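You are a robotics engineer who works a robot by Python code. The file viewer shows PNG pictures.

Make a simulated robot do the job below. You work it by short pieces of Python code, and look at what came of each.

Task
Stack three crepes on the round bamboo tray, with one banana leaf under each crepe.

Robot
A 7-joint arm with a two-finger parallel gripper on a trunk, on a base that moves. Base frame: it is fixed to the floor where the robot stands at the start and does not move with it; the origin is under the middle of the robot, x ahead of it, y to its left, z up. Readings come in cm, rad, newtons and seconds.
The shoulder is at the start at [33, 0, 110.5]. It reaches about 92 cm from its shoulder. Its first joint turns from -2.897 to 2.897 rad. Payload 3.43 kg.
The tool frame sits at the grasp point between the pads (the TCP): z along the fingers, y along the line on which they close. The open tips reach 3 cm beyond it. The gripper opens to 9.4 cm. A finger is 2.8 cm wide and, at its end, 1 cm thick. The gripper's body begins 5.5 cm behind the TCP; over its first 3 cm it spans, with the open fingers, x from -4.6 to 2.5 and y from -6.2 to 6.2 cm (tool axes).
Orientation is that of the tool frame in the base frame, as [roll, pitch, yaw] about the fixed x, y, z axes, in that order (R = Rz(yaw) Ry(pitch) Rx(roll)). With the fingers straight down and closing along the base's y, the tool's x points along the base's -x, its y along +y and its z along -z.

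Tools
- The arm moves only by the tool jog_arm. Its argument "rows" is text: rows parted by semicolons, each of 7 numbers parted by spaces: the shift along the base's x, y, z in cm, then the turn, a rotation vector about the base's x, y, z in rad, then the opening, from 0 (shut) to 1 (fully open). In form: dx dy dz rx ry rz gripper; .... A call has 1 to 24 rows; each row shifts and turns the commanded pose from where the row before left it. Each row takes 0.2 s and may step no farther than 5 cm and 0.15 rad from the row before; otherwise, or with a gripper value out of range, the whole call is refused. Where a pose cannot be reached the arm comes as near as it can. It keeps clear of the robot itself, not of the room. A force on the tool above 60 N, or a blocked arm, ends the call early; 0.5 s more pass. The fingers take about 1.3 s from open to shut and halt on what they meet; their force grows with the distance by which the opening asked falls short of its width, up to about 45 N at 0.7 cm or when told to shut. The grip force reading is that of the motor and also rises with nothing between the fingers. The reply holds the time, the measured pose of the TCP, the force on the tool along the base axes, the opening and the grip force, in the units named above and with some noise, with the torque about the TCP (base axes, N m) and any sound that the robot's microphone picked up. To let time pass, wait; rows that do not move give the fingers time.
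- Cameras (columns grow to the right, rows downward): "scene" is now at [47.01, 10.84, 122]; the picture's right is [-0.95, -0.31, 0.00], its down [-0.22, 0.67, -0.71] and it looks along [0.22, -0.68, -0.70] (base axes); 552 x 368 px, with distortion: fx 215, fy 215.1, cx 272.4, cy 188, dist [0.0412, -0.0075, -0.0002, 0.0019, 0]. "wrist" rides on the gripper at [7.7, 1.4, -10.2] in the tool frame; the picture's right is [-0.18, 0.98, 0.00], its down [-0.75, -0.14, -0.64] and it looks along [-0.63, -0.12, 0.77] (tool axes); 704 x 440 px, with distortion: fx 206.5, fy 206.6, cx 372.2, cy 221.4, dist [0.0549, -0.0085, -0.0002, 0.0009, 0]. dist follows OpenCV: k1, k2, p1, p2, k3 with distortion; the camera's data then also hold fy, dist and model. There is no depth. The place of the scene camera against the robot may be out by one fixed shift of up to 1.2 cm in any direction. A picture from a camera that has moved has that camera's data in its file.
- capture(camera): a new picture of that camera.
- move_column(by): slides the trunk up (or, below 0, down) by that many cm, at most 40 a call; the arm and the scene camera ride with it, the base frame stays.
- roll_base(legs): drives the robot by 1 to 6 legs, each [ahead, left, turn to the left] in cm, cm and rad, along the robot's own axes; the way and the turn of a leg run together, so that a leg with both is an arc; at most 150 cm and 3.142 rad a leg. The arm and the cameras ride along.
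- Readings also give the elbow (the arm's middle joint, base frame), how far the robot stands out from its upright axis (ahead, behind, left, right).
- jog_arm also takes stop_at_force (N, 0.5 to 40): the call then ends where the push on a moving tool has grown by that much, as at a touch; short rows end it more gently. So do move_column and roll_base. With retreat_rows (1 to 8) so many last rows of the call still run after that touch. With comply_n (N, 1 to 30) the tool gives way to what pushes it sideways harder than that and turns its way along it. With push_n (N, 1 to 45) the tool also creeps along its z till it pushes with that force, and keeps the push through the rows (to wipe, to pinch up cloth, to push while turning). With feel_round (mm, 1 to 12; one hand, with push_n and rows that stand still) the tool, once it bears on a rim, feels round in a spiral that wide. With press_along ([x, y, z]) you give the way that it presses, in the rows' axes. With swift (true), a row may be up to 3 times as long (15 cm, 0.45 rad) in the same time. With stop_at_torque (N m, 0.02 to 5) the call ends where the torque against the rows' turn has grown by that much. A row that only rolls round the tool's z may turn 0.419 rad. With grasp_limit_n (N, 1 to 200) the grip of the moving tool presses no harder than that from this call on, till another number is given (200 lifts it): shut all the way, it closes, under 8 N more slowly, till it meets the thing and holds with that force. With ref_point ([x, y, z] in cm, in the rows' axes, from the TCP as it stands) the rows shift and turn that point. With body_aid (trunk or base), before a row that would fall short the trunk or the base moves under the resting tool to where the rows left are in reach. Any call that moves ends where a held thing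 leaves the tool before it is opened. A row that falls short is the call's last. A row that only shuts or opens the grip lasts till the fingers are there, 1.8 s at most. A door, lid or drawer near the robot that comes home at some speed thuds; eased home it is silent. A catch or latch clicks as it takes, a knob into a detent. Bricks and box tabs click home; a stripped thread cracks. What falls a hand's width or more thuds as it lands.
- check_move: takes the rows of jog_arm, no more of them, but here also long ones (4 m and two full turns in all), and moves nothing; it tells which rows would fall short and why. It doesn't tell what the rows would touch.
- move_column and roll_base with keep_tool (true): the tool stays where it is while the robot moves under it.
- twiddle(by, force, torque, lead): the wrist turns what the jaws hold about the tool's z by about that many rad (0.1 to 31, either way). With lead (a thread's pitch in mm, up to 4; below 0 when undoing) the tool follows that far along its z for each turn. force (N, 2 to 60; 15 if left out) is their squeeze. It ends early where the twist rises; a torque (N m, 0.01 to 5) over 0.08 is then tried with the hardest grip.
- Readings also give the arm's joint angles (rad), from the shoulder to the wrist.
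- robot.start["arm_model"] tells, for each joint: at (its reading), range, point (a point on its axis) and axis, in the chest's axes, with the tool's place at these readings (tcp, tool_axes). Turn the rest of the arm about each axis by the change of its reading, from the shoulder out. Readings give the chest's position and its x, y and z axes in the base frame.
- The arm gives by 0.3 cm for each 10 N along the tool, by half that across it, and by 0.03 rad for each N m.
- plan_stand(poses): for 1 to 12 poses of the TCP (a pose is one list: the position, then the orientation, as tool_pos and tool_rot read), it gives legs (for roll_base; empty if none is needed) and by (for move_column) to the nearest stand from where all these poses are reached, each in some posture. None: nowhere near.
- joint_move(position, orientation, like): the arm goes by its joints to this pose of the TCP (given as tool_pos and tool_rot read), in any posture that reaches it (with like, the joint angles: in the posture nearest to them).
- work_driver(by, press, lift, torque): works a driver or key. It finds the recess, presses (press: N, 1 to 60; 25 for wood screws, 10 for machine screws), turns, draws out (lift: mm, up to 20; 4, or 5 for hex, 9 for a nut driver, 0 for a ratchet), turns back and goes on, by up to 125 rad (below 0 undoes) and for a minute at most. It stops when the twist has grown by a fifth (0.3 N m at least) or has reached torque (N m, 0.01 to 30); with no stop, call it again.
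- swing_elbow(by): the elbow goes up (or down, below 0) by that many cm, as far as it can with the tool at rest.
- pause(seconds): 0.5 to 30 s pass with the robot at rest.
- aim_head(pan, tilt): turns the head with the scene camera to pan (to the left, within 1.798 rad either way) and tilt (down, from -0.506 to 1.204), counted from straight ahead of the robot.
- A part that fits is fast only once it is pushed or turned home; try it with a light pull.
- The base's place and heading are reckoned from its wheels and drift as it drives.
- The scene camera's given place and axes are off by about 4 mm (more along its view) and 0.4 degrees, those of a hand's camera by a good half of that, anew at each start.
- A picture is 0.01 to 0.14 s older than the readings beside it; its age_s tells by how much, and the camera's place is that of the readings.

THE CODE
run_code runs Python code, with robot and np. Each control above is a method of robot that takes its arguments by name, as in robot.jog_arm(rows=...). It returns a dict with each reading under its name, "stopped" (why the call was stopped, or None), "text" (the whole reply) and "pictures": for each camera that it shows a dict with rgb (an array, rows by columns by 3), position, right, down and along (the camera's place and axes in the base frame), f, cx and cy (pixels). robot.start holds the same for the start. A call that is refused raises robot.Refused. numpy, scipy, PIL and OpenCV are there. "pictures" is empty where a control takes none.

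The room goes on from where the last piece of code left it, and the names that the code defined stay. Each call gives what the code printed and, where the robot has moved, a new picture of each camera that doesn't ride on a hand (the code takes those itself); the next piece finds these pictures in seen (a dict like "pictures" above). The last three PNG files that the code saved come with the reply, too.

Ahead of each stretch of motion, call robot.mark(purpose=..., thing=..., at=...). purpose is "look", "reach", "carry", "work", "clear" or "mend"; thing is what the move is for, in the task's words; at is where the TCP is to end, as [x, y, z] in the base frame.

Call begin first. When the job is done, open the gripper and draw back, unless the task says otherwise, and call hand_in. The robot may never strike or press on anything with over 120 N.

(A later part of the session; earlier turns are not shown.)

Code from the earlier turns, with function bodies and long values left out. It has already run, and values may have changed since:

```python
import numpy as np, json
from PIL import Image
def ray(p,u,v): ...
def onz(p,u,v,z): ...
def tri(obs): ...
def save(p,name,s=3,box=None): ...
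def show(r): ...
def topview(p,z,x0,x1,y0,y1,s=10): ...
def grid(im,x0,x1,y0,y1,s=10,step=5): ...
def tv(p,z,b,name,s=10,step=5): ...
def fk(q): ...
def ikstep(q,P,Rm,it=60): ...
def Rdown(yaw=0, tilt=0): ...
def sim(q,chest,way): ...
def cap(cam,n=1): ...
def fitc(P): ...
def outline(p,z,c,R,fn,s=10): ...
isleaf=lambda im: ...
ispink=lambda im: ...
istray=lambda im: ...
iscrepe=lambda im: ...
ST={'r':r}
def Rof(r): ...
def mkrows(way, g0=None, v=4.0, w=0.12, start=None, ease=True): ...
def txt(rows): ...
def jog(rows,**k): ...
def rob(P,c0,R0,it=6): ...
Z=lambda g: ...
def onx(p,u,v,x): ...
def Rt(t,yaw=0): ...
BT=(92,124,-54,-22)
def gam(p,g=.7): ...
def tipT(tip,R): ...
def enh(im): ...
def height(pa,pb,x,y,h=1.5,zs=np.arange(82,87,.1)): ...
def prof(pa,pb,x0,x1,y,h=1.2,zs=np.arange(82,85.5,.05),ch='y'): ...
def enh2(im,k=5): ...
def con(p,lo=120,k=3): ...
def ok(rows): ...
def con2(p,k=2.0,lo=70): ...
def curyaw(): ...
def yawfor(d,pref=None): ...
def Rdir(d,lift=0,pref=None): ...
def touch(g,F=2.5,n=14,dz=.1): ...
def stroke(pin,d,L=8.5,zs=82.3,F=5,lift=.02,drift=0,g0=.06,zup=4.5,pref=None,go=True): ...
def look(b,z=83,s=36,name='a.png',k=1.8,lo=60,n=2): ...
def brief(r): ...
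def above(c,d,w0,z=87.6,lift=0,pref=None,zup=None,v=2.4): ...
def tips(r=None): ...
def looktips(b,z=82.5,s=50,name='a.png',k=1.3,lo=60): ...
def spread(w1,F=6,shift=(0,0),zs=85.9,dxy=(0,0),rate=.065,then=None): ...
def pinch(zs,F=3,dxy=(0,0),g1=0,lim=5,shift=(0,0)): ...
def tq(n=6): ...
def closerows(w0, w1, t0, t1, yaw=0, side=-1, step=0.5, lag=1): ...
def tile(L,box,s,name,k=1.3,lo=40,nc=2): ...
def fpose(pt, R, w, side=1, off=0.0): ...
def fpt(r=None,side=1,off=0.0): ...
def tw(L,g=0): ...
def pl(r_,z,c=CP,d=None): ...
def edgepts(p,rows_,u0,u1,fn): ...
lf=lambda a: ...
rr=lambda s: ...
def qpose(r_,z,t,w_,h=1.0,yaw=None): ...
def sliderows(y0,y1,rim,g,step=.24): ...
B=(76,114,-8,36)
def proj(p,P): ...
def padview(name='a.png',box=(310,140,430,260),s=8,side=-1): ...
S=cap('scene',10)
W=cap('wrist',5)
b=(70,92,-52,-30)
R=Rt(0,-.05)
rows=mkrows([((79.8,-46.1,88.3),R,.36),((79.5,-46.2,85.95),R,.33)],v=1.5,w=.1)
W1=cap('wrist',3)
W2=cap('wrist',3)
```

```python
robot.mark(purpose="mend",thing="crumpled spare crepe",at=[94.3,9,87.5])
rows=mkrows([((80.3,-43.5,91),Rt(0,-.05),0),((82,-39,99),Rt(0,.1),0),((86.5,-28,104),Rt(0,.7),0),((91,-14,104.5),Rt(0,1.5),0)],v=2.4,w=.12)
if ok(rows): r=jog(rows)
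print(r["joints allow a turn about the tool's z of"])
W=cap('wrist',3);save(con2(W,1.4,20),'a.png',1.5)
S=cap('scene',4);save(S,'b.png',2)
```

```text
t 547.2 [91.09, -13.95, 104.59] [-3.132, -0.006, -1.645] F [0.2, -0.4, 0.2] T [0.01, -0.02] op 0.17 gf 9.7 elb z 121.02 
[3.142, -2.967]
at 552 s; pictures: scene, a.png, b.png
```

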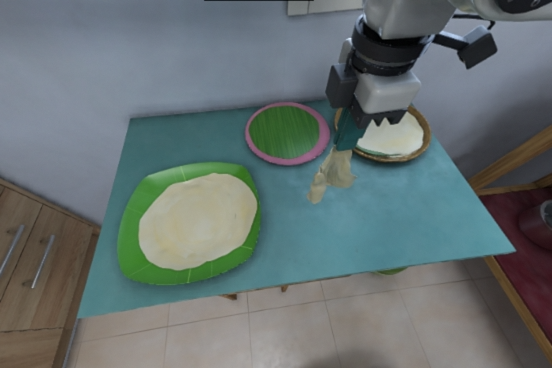

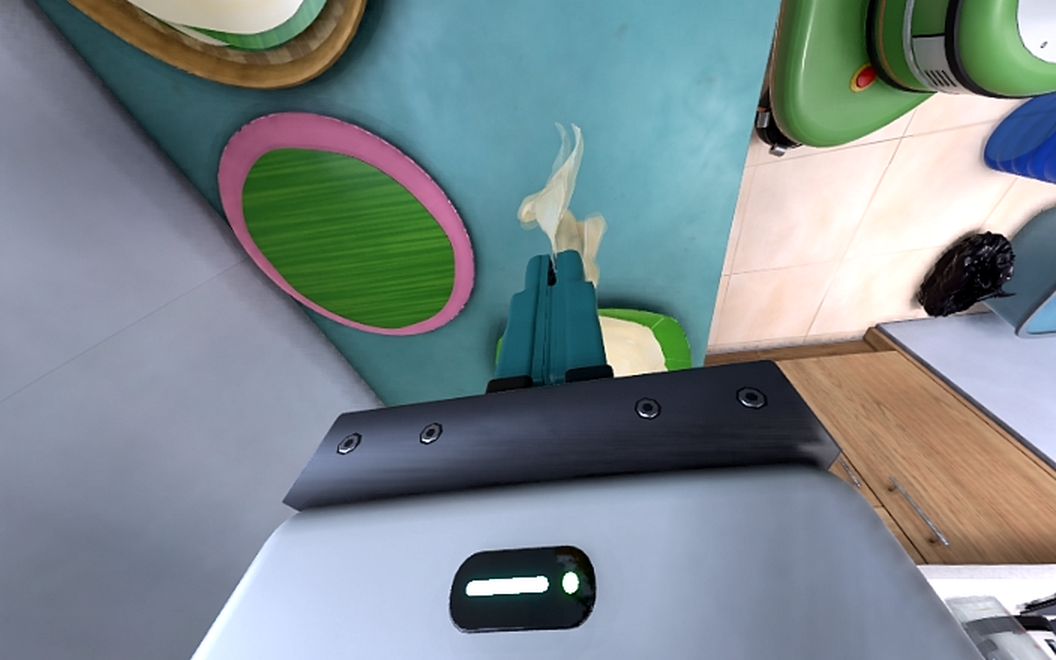

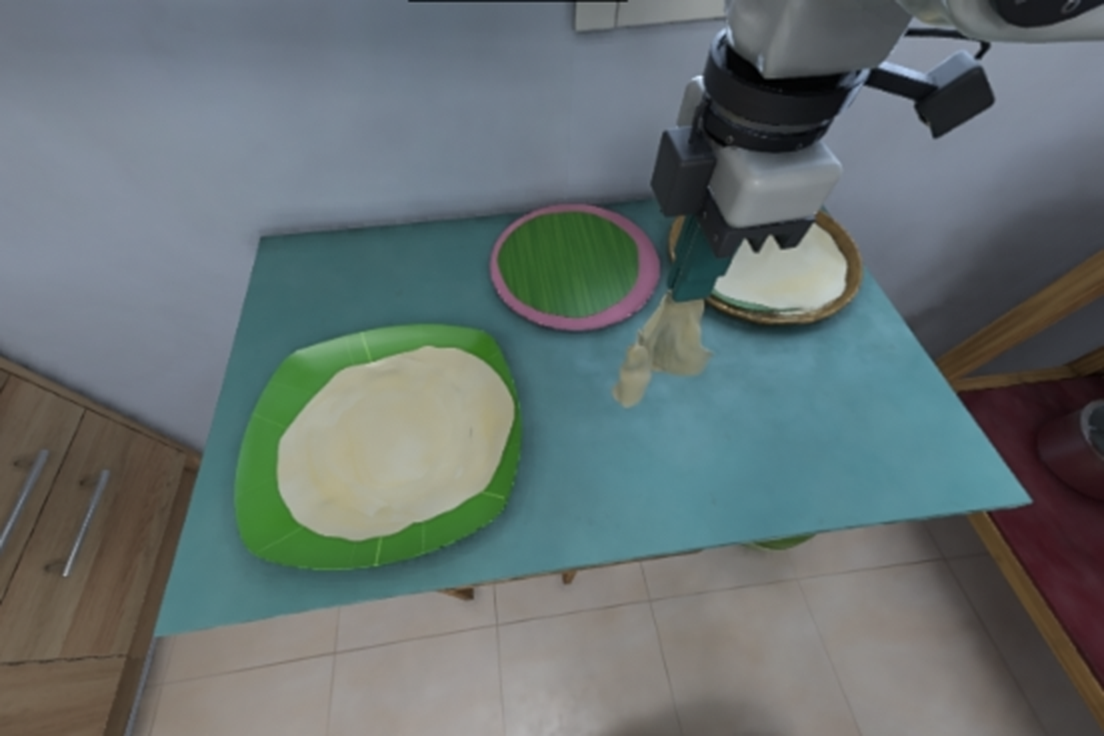

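```python
def tri(p1,uv1,p2,uv2):
    o1,d1=ray(p1,*uv1);o2,d2=ray(p2,*uv2);t=np.linalg.lstsq(np.c_[d1,-d2],o2-o1,rcond=None)[0]
    return ((o1+d1*t[0]+o2+d2*t[1])/2).round(1),round(float(np.linalg.norm(o1+d1*t[0]-o2-d2*t[1])),2)
o,d=ray(S,314,202.5)
for x in (87,88,89,90,91): print((o+d*(x-o[0])/d[0]).round(1), proj(W,o+d*(x-o[0])/d[0]).round(0))
save(con2(W,1.4,20),'a.png',6,(320,70,430,210))
```

```text
[87.  -9.2 92.3] [[416. 175.]]
[ 88. -10.  90.] [[405. 162.]]
[ 89.  -10.8  87.6] [[394. 151.]]
[ 90.  -11.5  85.2] [[385. 141.]]
[ 91.  -12.3  82.8] [[377. 131.]]
at 552 s; pictures: a.png
```

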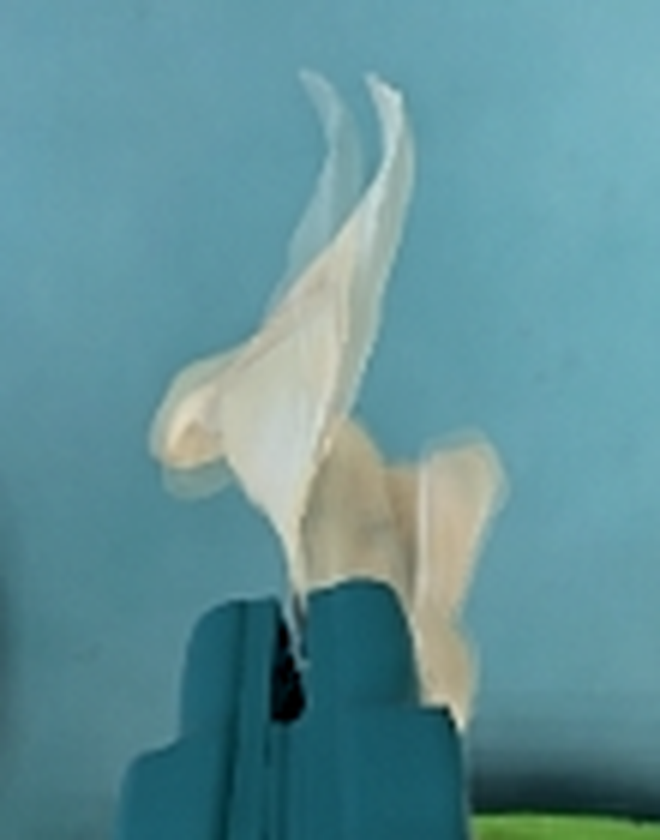

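```python
rows=mkrows([((93.5,3,104.2),Rt(0,2.3),0),((95,19,103),Rt(0,3.0),0),((95,21.8,100.8),Rt(0,3.08),0)],v=2.6,w=.12)
rows2=None
if ok(rows):
    r=jog(rows)
    rows2=mkrows(tw([((95,21,95.2),-.05,3.08),((95,17,91),-.2,3.08),((95,12.5,87.3),-.35,3.08),((95,9.0,85.3),-.4,3.08)]),v=1.4,w=.1)
    if ok(rows2): r=jog(rows2)
W=cap('wrist',3);save(con2(W,1.4,20),'a.png',1.5)
S=cap('scene',4);save(S,'b.png',4,(100,130,300,300))
```

```text
t 556.8 [94.87, 21.81, 100.63] [3.133, -0.002, -0.061] F [-0.1, 0.5, -0.5] T [0.0, -0.01] op 0.17 gf 9.4 elb z 118.9 
t 561.0 [95.02, 7.86, 88.21] [-2.747, 0.001, -0.062] F [1.7, 0.1, 0.1] T [-0.02, -0.01] op 0.19 gf 9.7 elb z 106.28
at 561 s; pictures: scene, a.png, b.png
```

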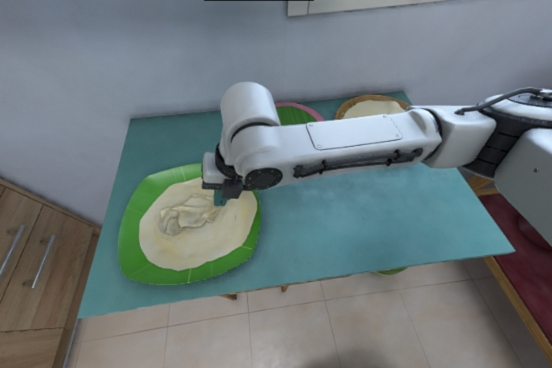

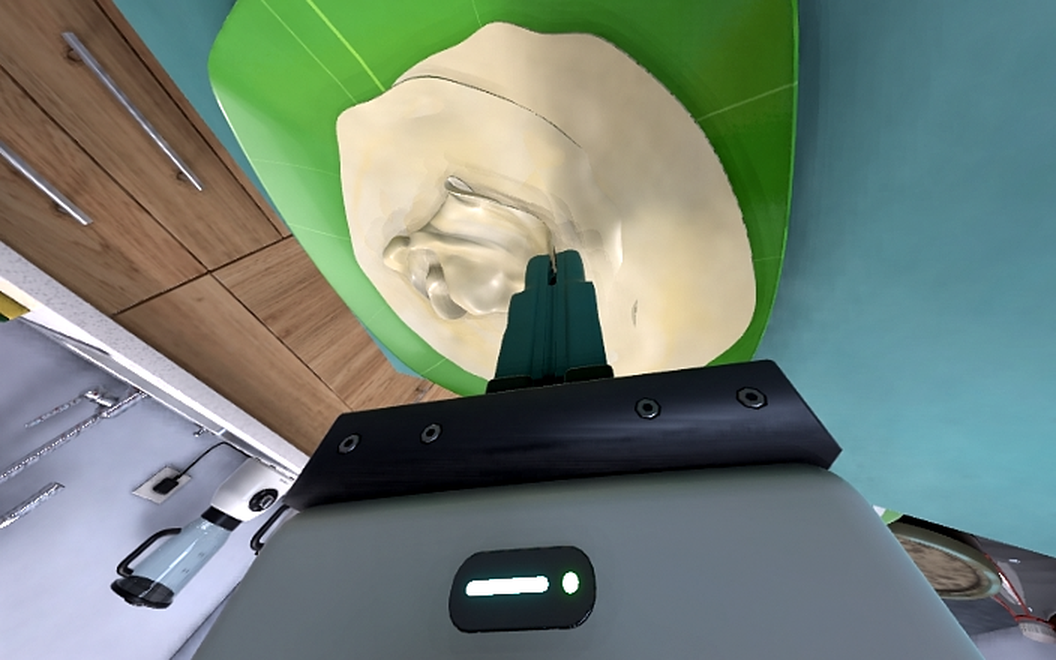

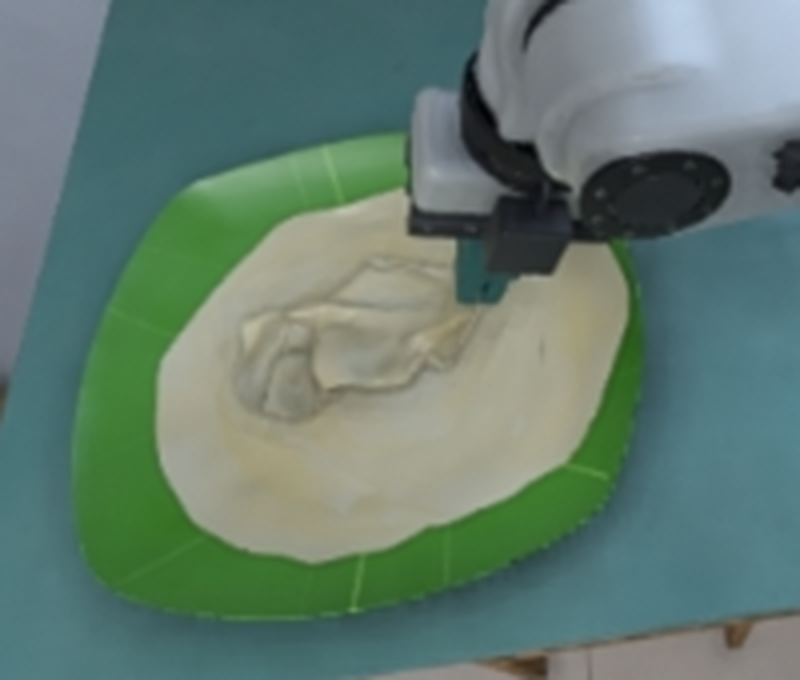

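```python
S=cap('scene',8);Image.fromarray(grid(topview(con2(S,2.5,90),83.8,*B,22),*B,22,2)).save('b.png')
W=cap('wrist',5);Image.fromarray(grid(topview(con2(W,2.2,80),83.8,*B,22),*B,22,2)).save('a.png')
```

```text
at 561 s; pictures: b.png, a.png
```

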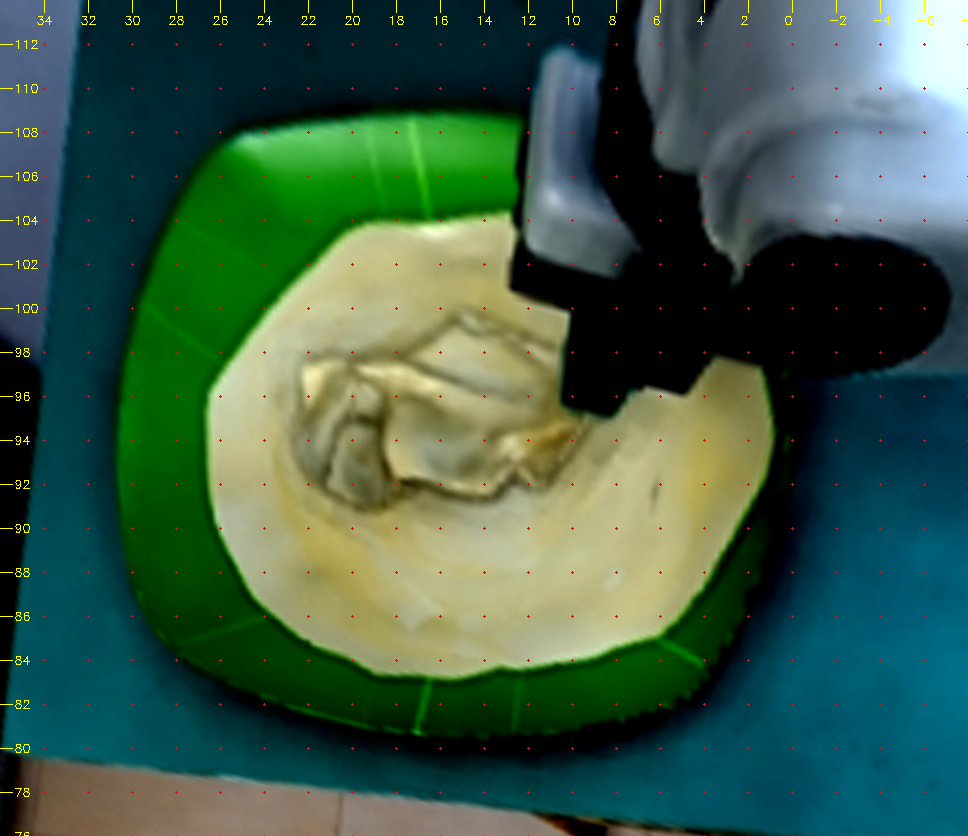

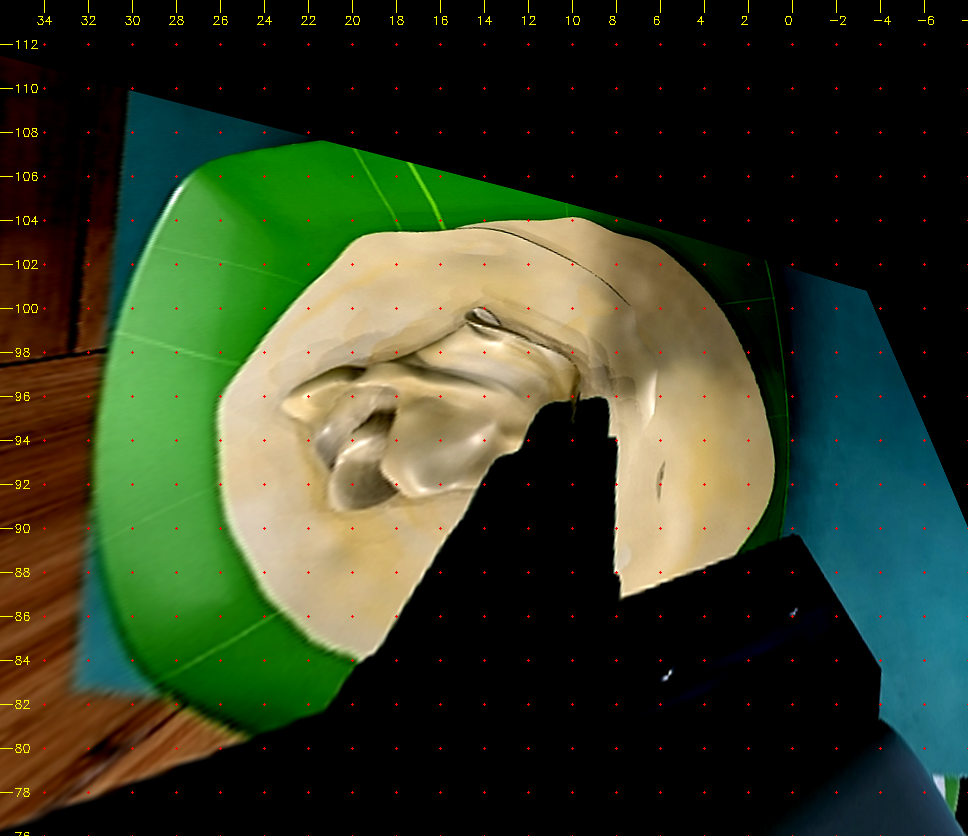

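```python
rows=mkrows(tw([((94.8,7.6,84.5),-.4,3.08)]),v=1.0)
r=jog(rows)
robot.mark(purpose="clear",thing="crumpled spare crepe",at=[88,-2,104])
r=jog([Z(.12)],grasp_limit_n=200)
rows=mkrows(tw([((94.8,6.3,85.3),-.4,3.08)],g=.12)+tw([((94.4,4.6,89),-.3,3.08)],g=.35)+[((88,-2,104),Rt(0,3.0),1.0)],v=2.6,w=.1)
if ok(rows): r=jog(rows)
r=robot.pause(seconds=1.0);ST['r']=r;print(r['opening'])
W=cap('wrist',3);save(con2(W,1.3,10),'a.png',1.5)
S=cap('scene',8);save(S,'b.png',2)
```

```text
t 562.1 [94.66, 6.26, 87.29] [-2.737, 0.0, -0.063] F [-0.8, -0.3, 0.2] T [-0.02, 0.01] op 0.19 gf 9.2 elb z 104.96 
t 562.9 [94.88, 6.32, 87.16] [-2.737, 0.0, -0.063] F [0.1, -0.5, 0.3] T [0.02, -0.02] op 1.2 gf 0.1 elb z 104.96 
   > mean force: [-0.36, 0.28, 0.13]
t 565.2 [87.84, -1.86, 104.01] [-3.137, 0.0, -0.141] F [-0.2, -1.1, 0.0] T [0.0, 0.01] op 9.4 gf 0.1 elb z 121.57 
9.4
at 566 s; pictures: scene, a.png, b.png
```

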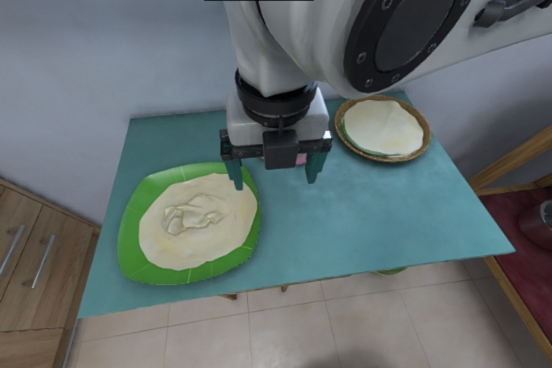

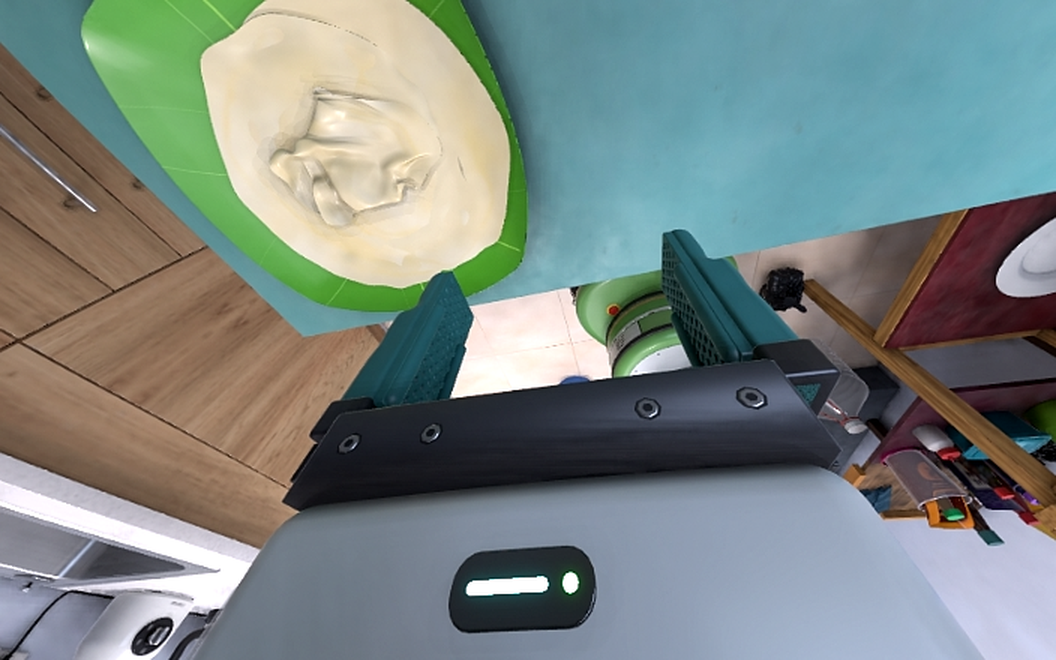

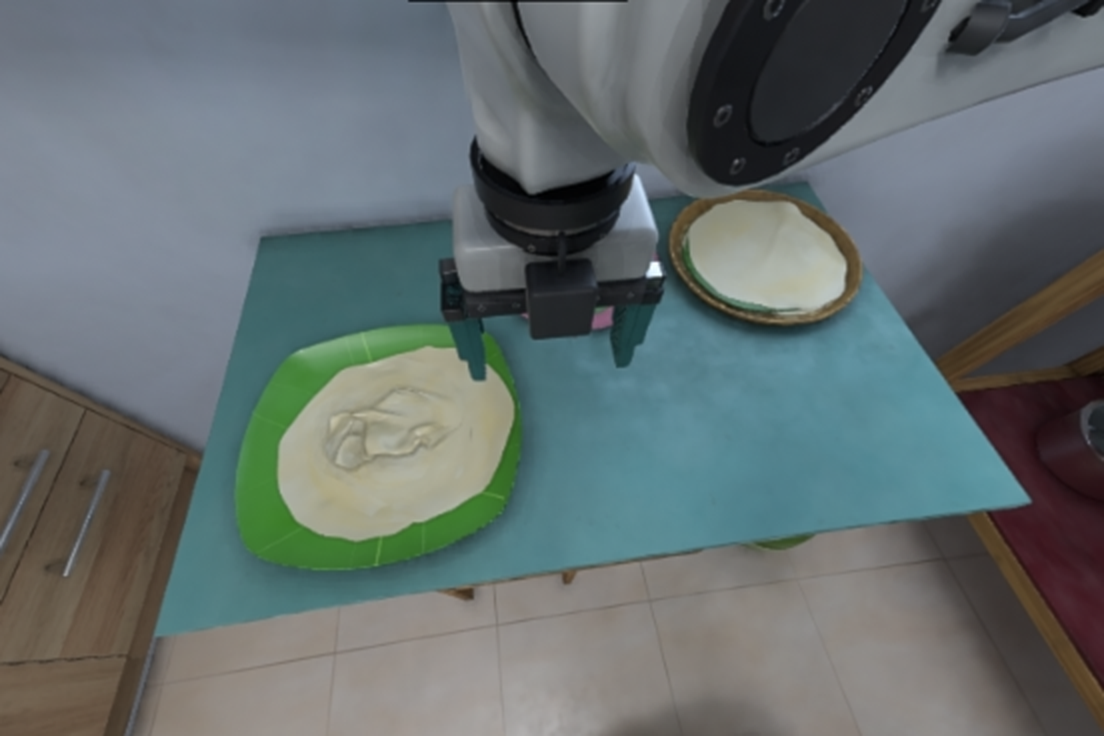

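```python
S=cap('scene',14);save(con2(S,1.6,50),'a.png',9,(325,85,440,170))
Image.fromarray(grid(topview(con2(S,1.5,40),84,*BT,26),*BT,26,2)).save('b.png')
```

```text
at 566 s; pictures: a.png, b.png
```

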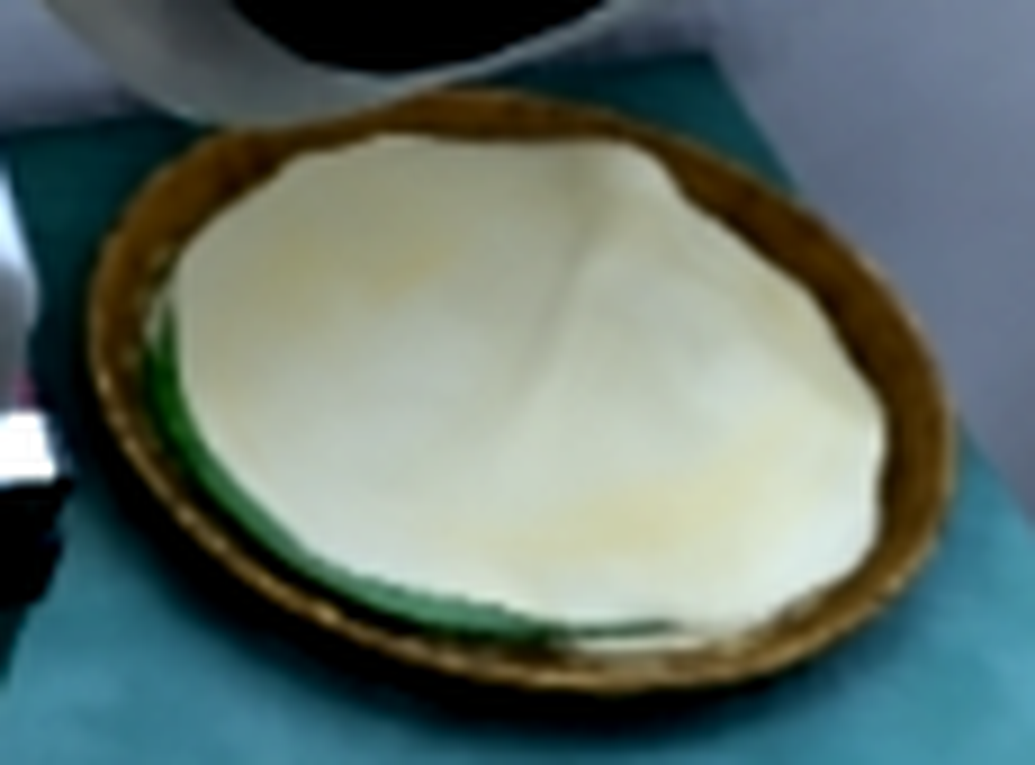

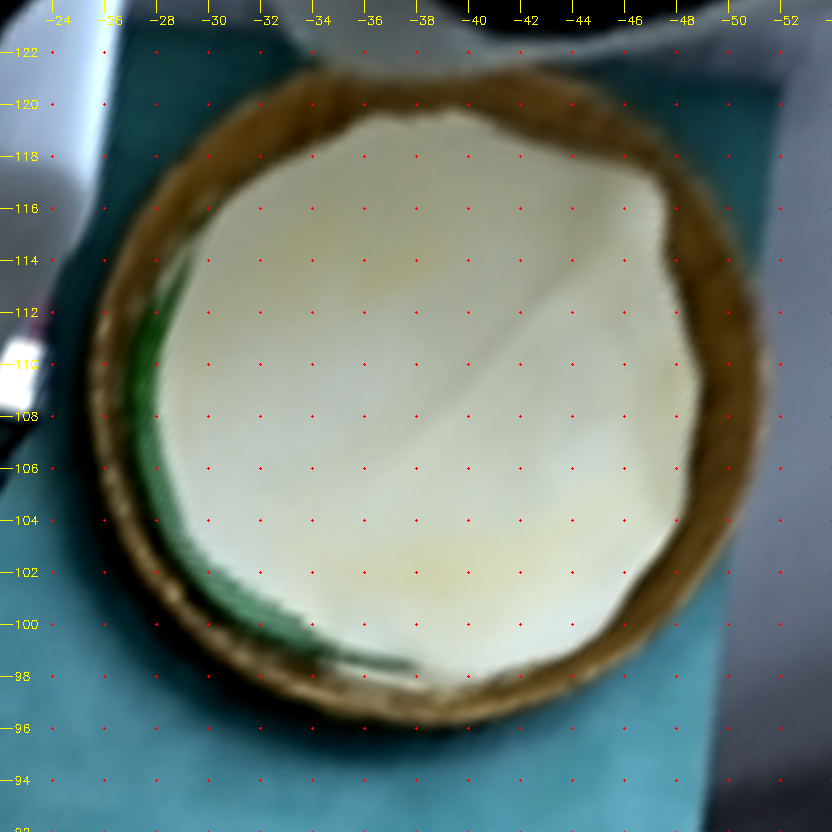

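Request:
hand_in()

```text
Handed in.
```

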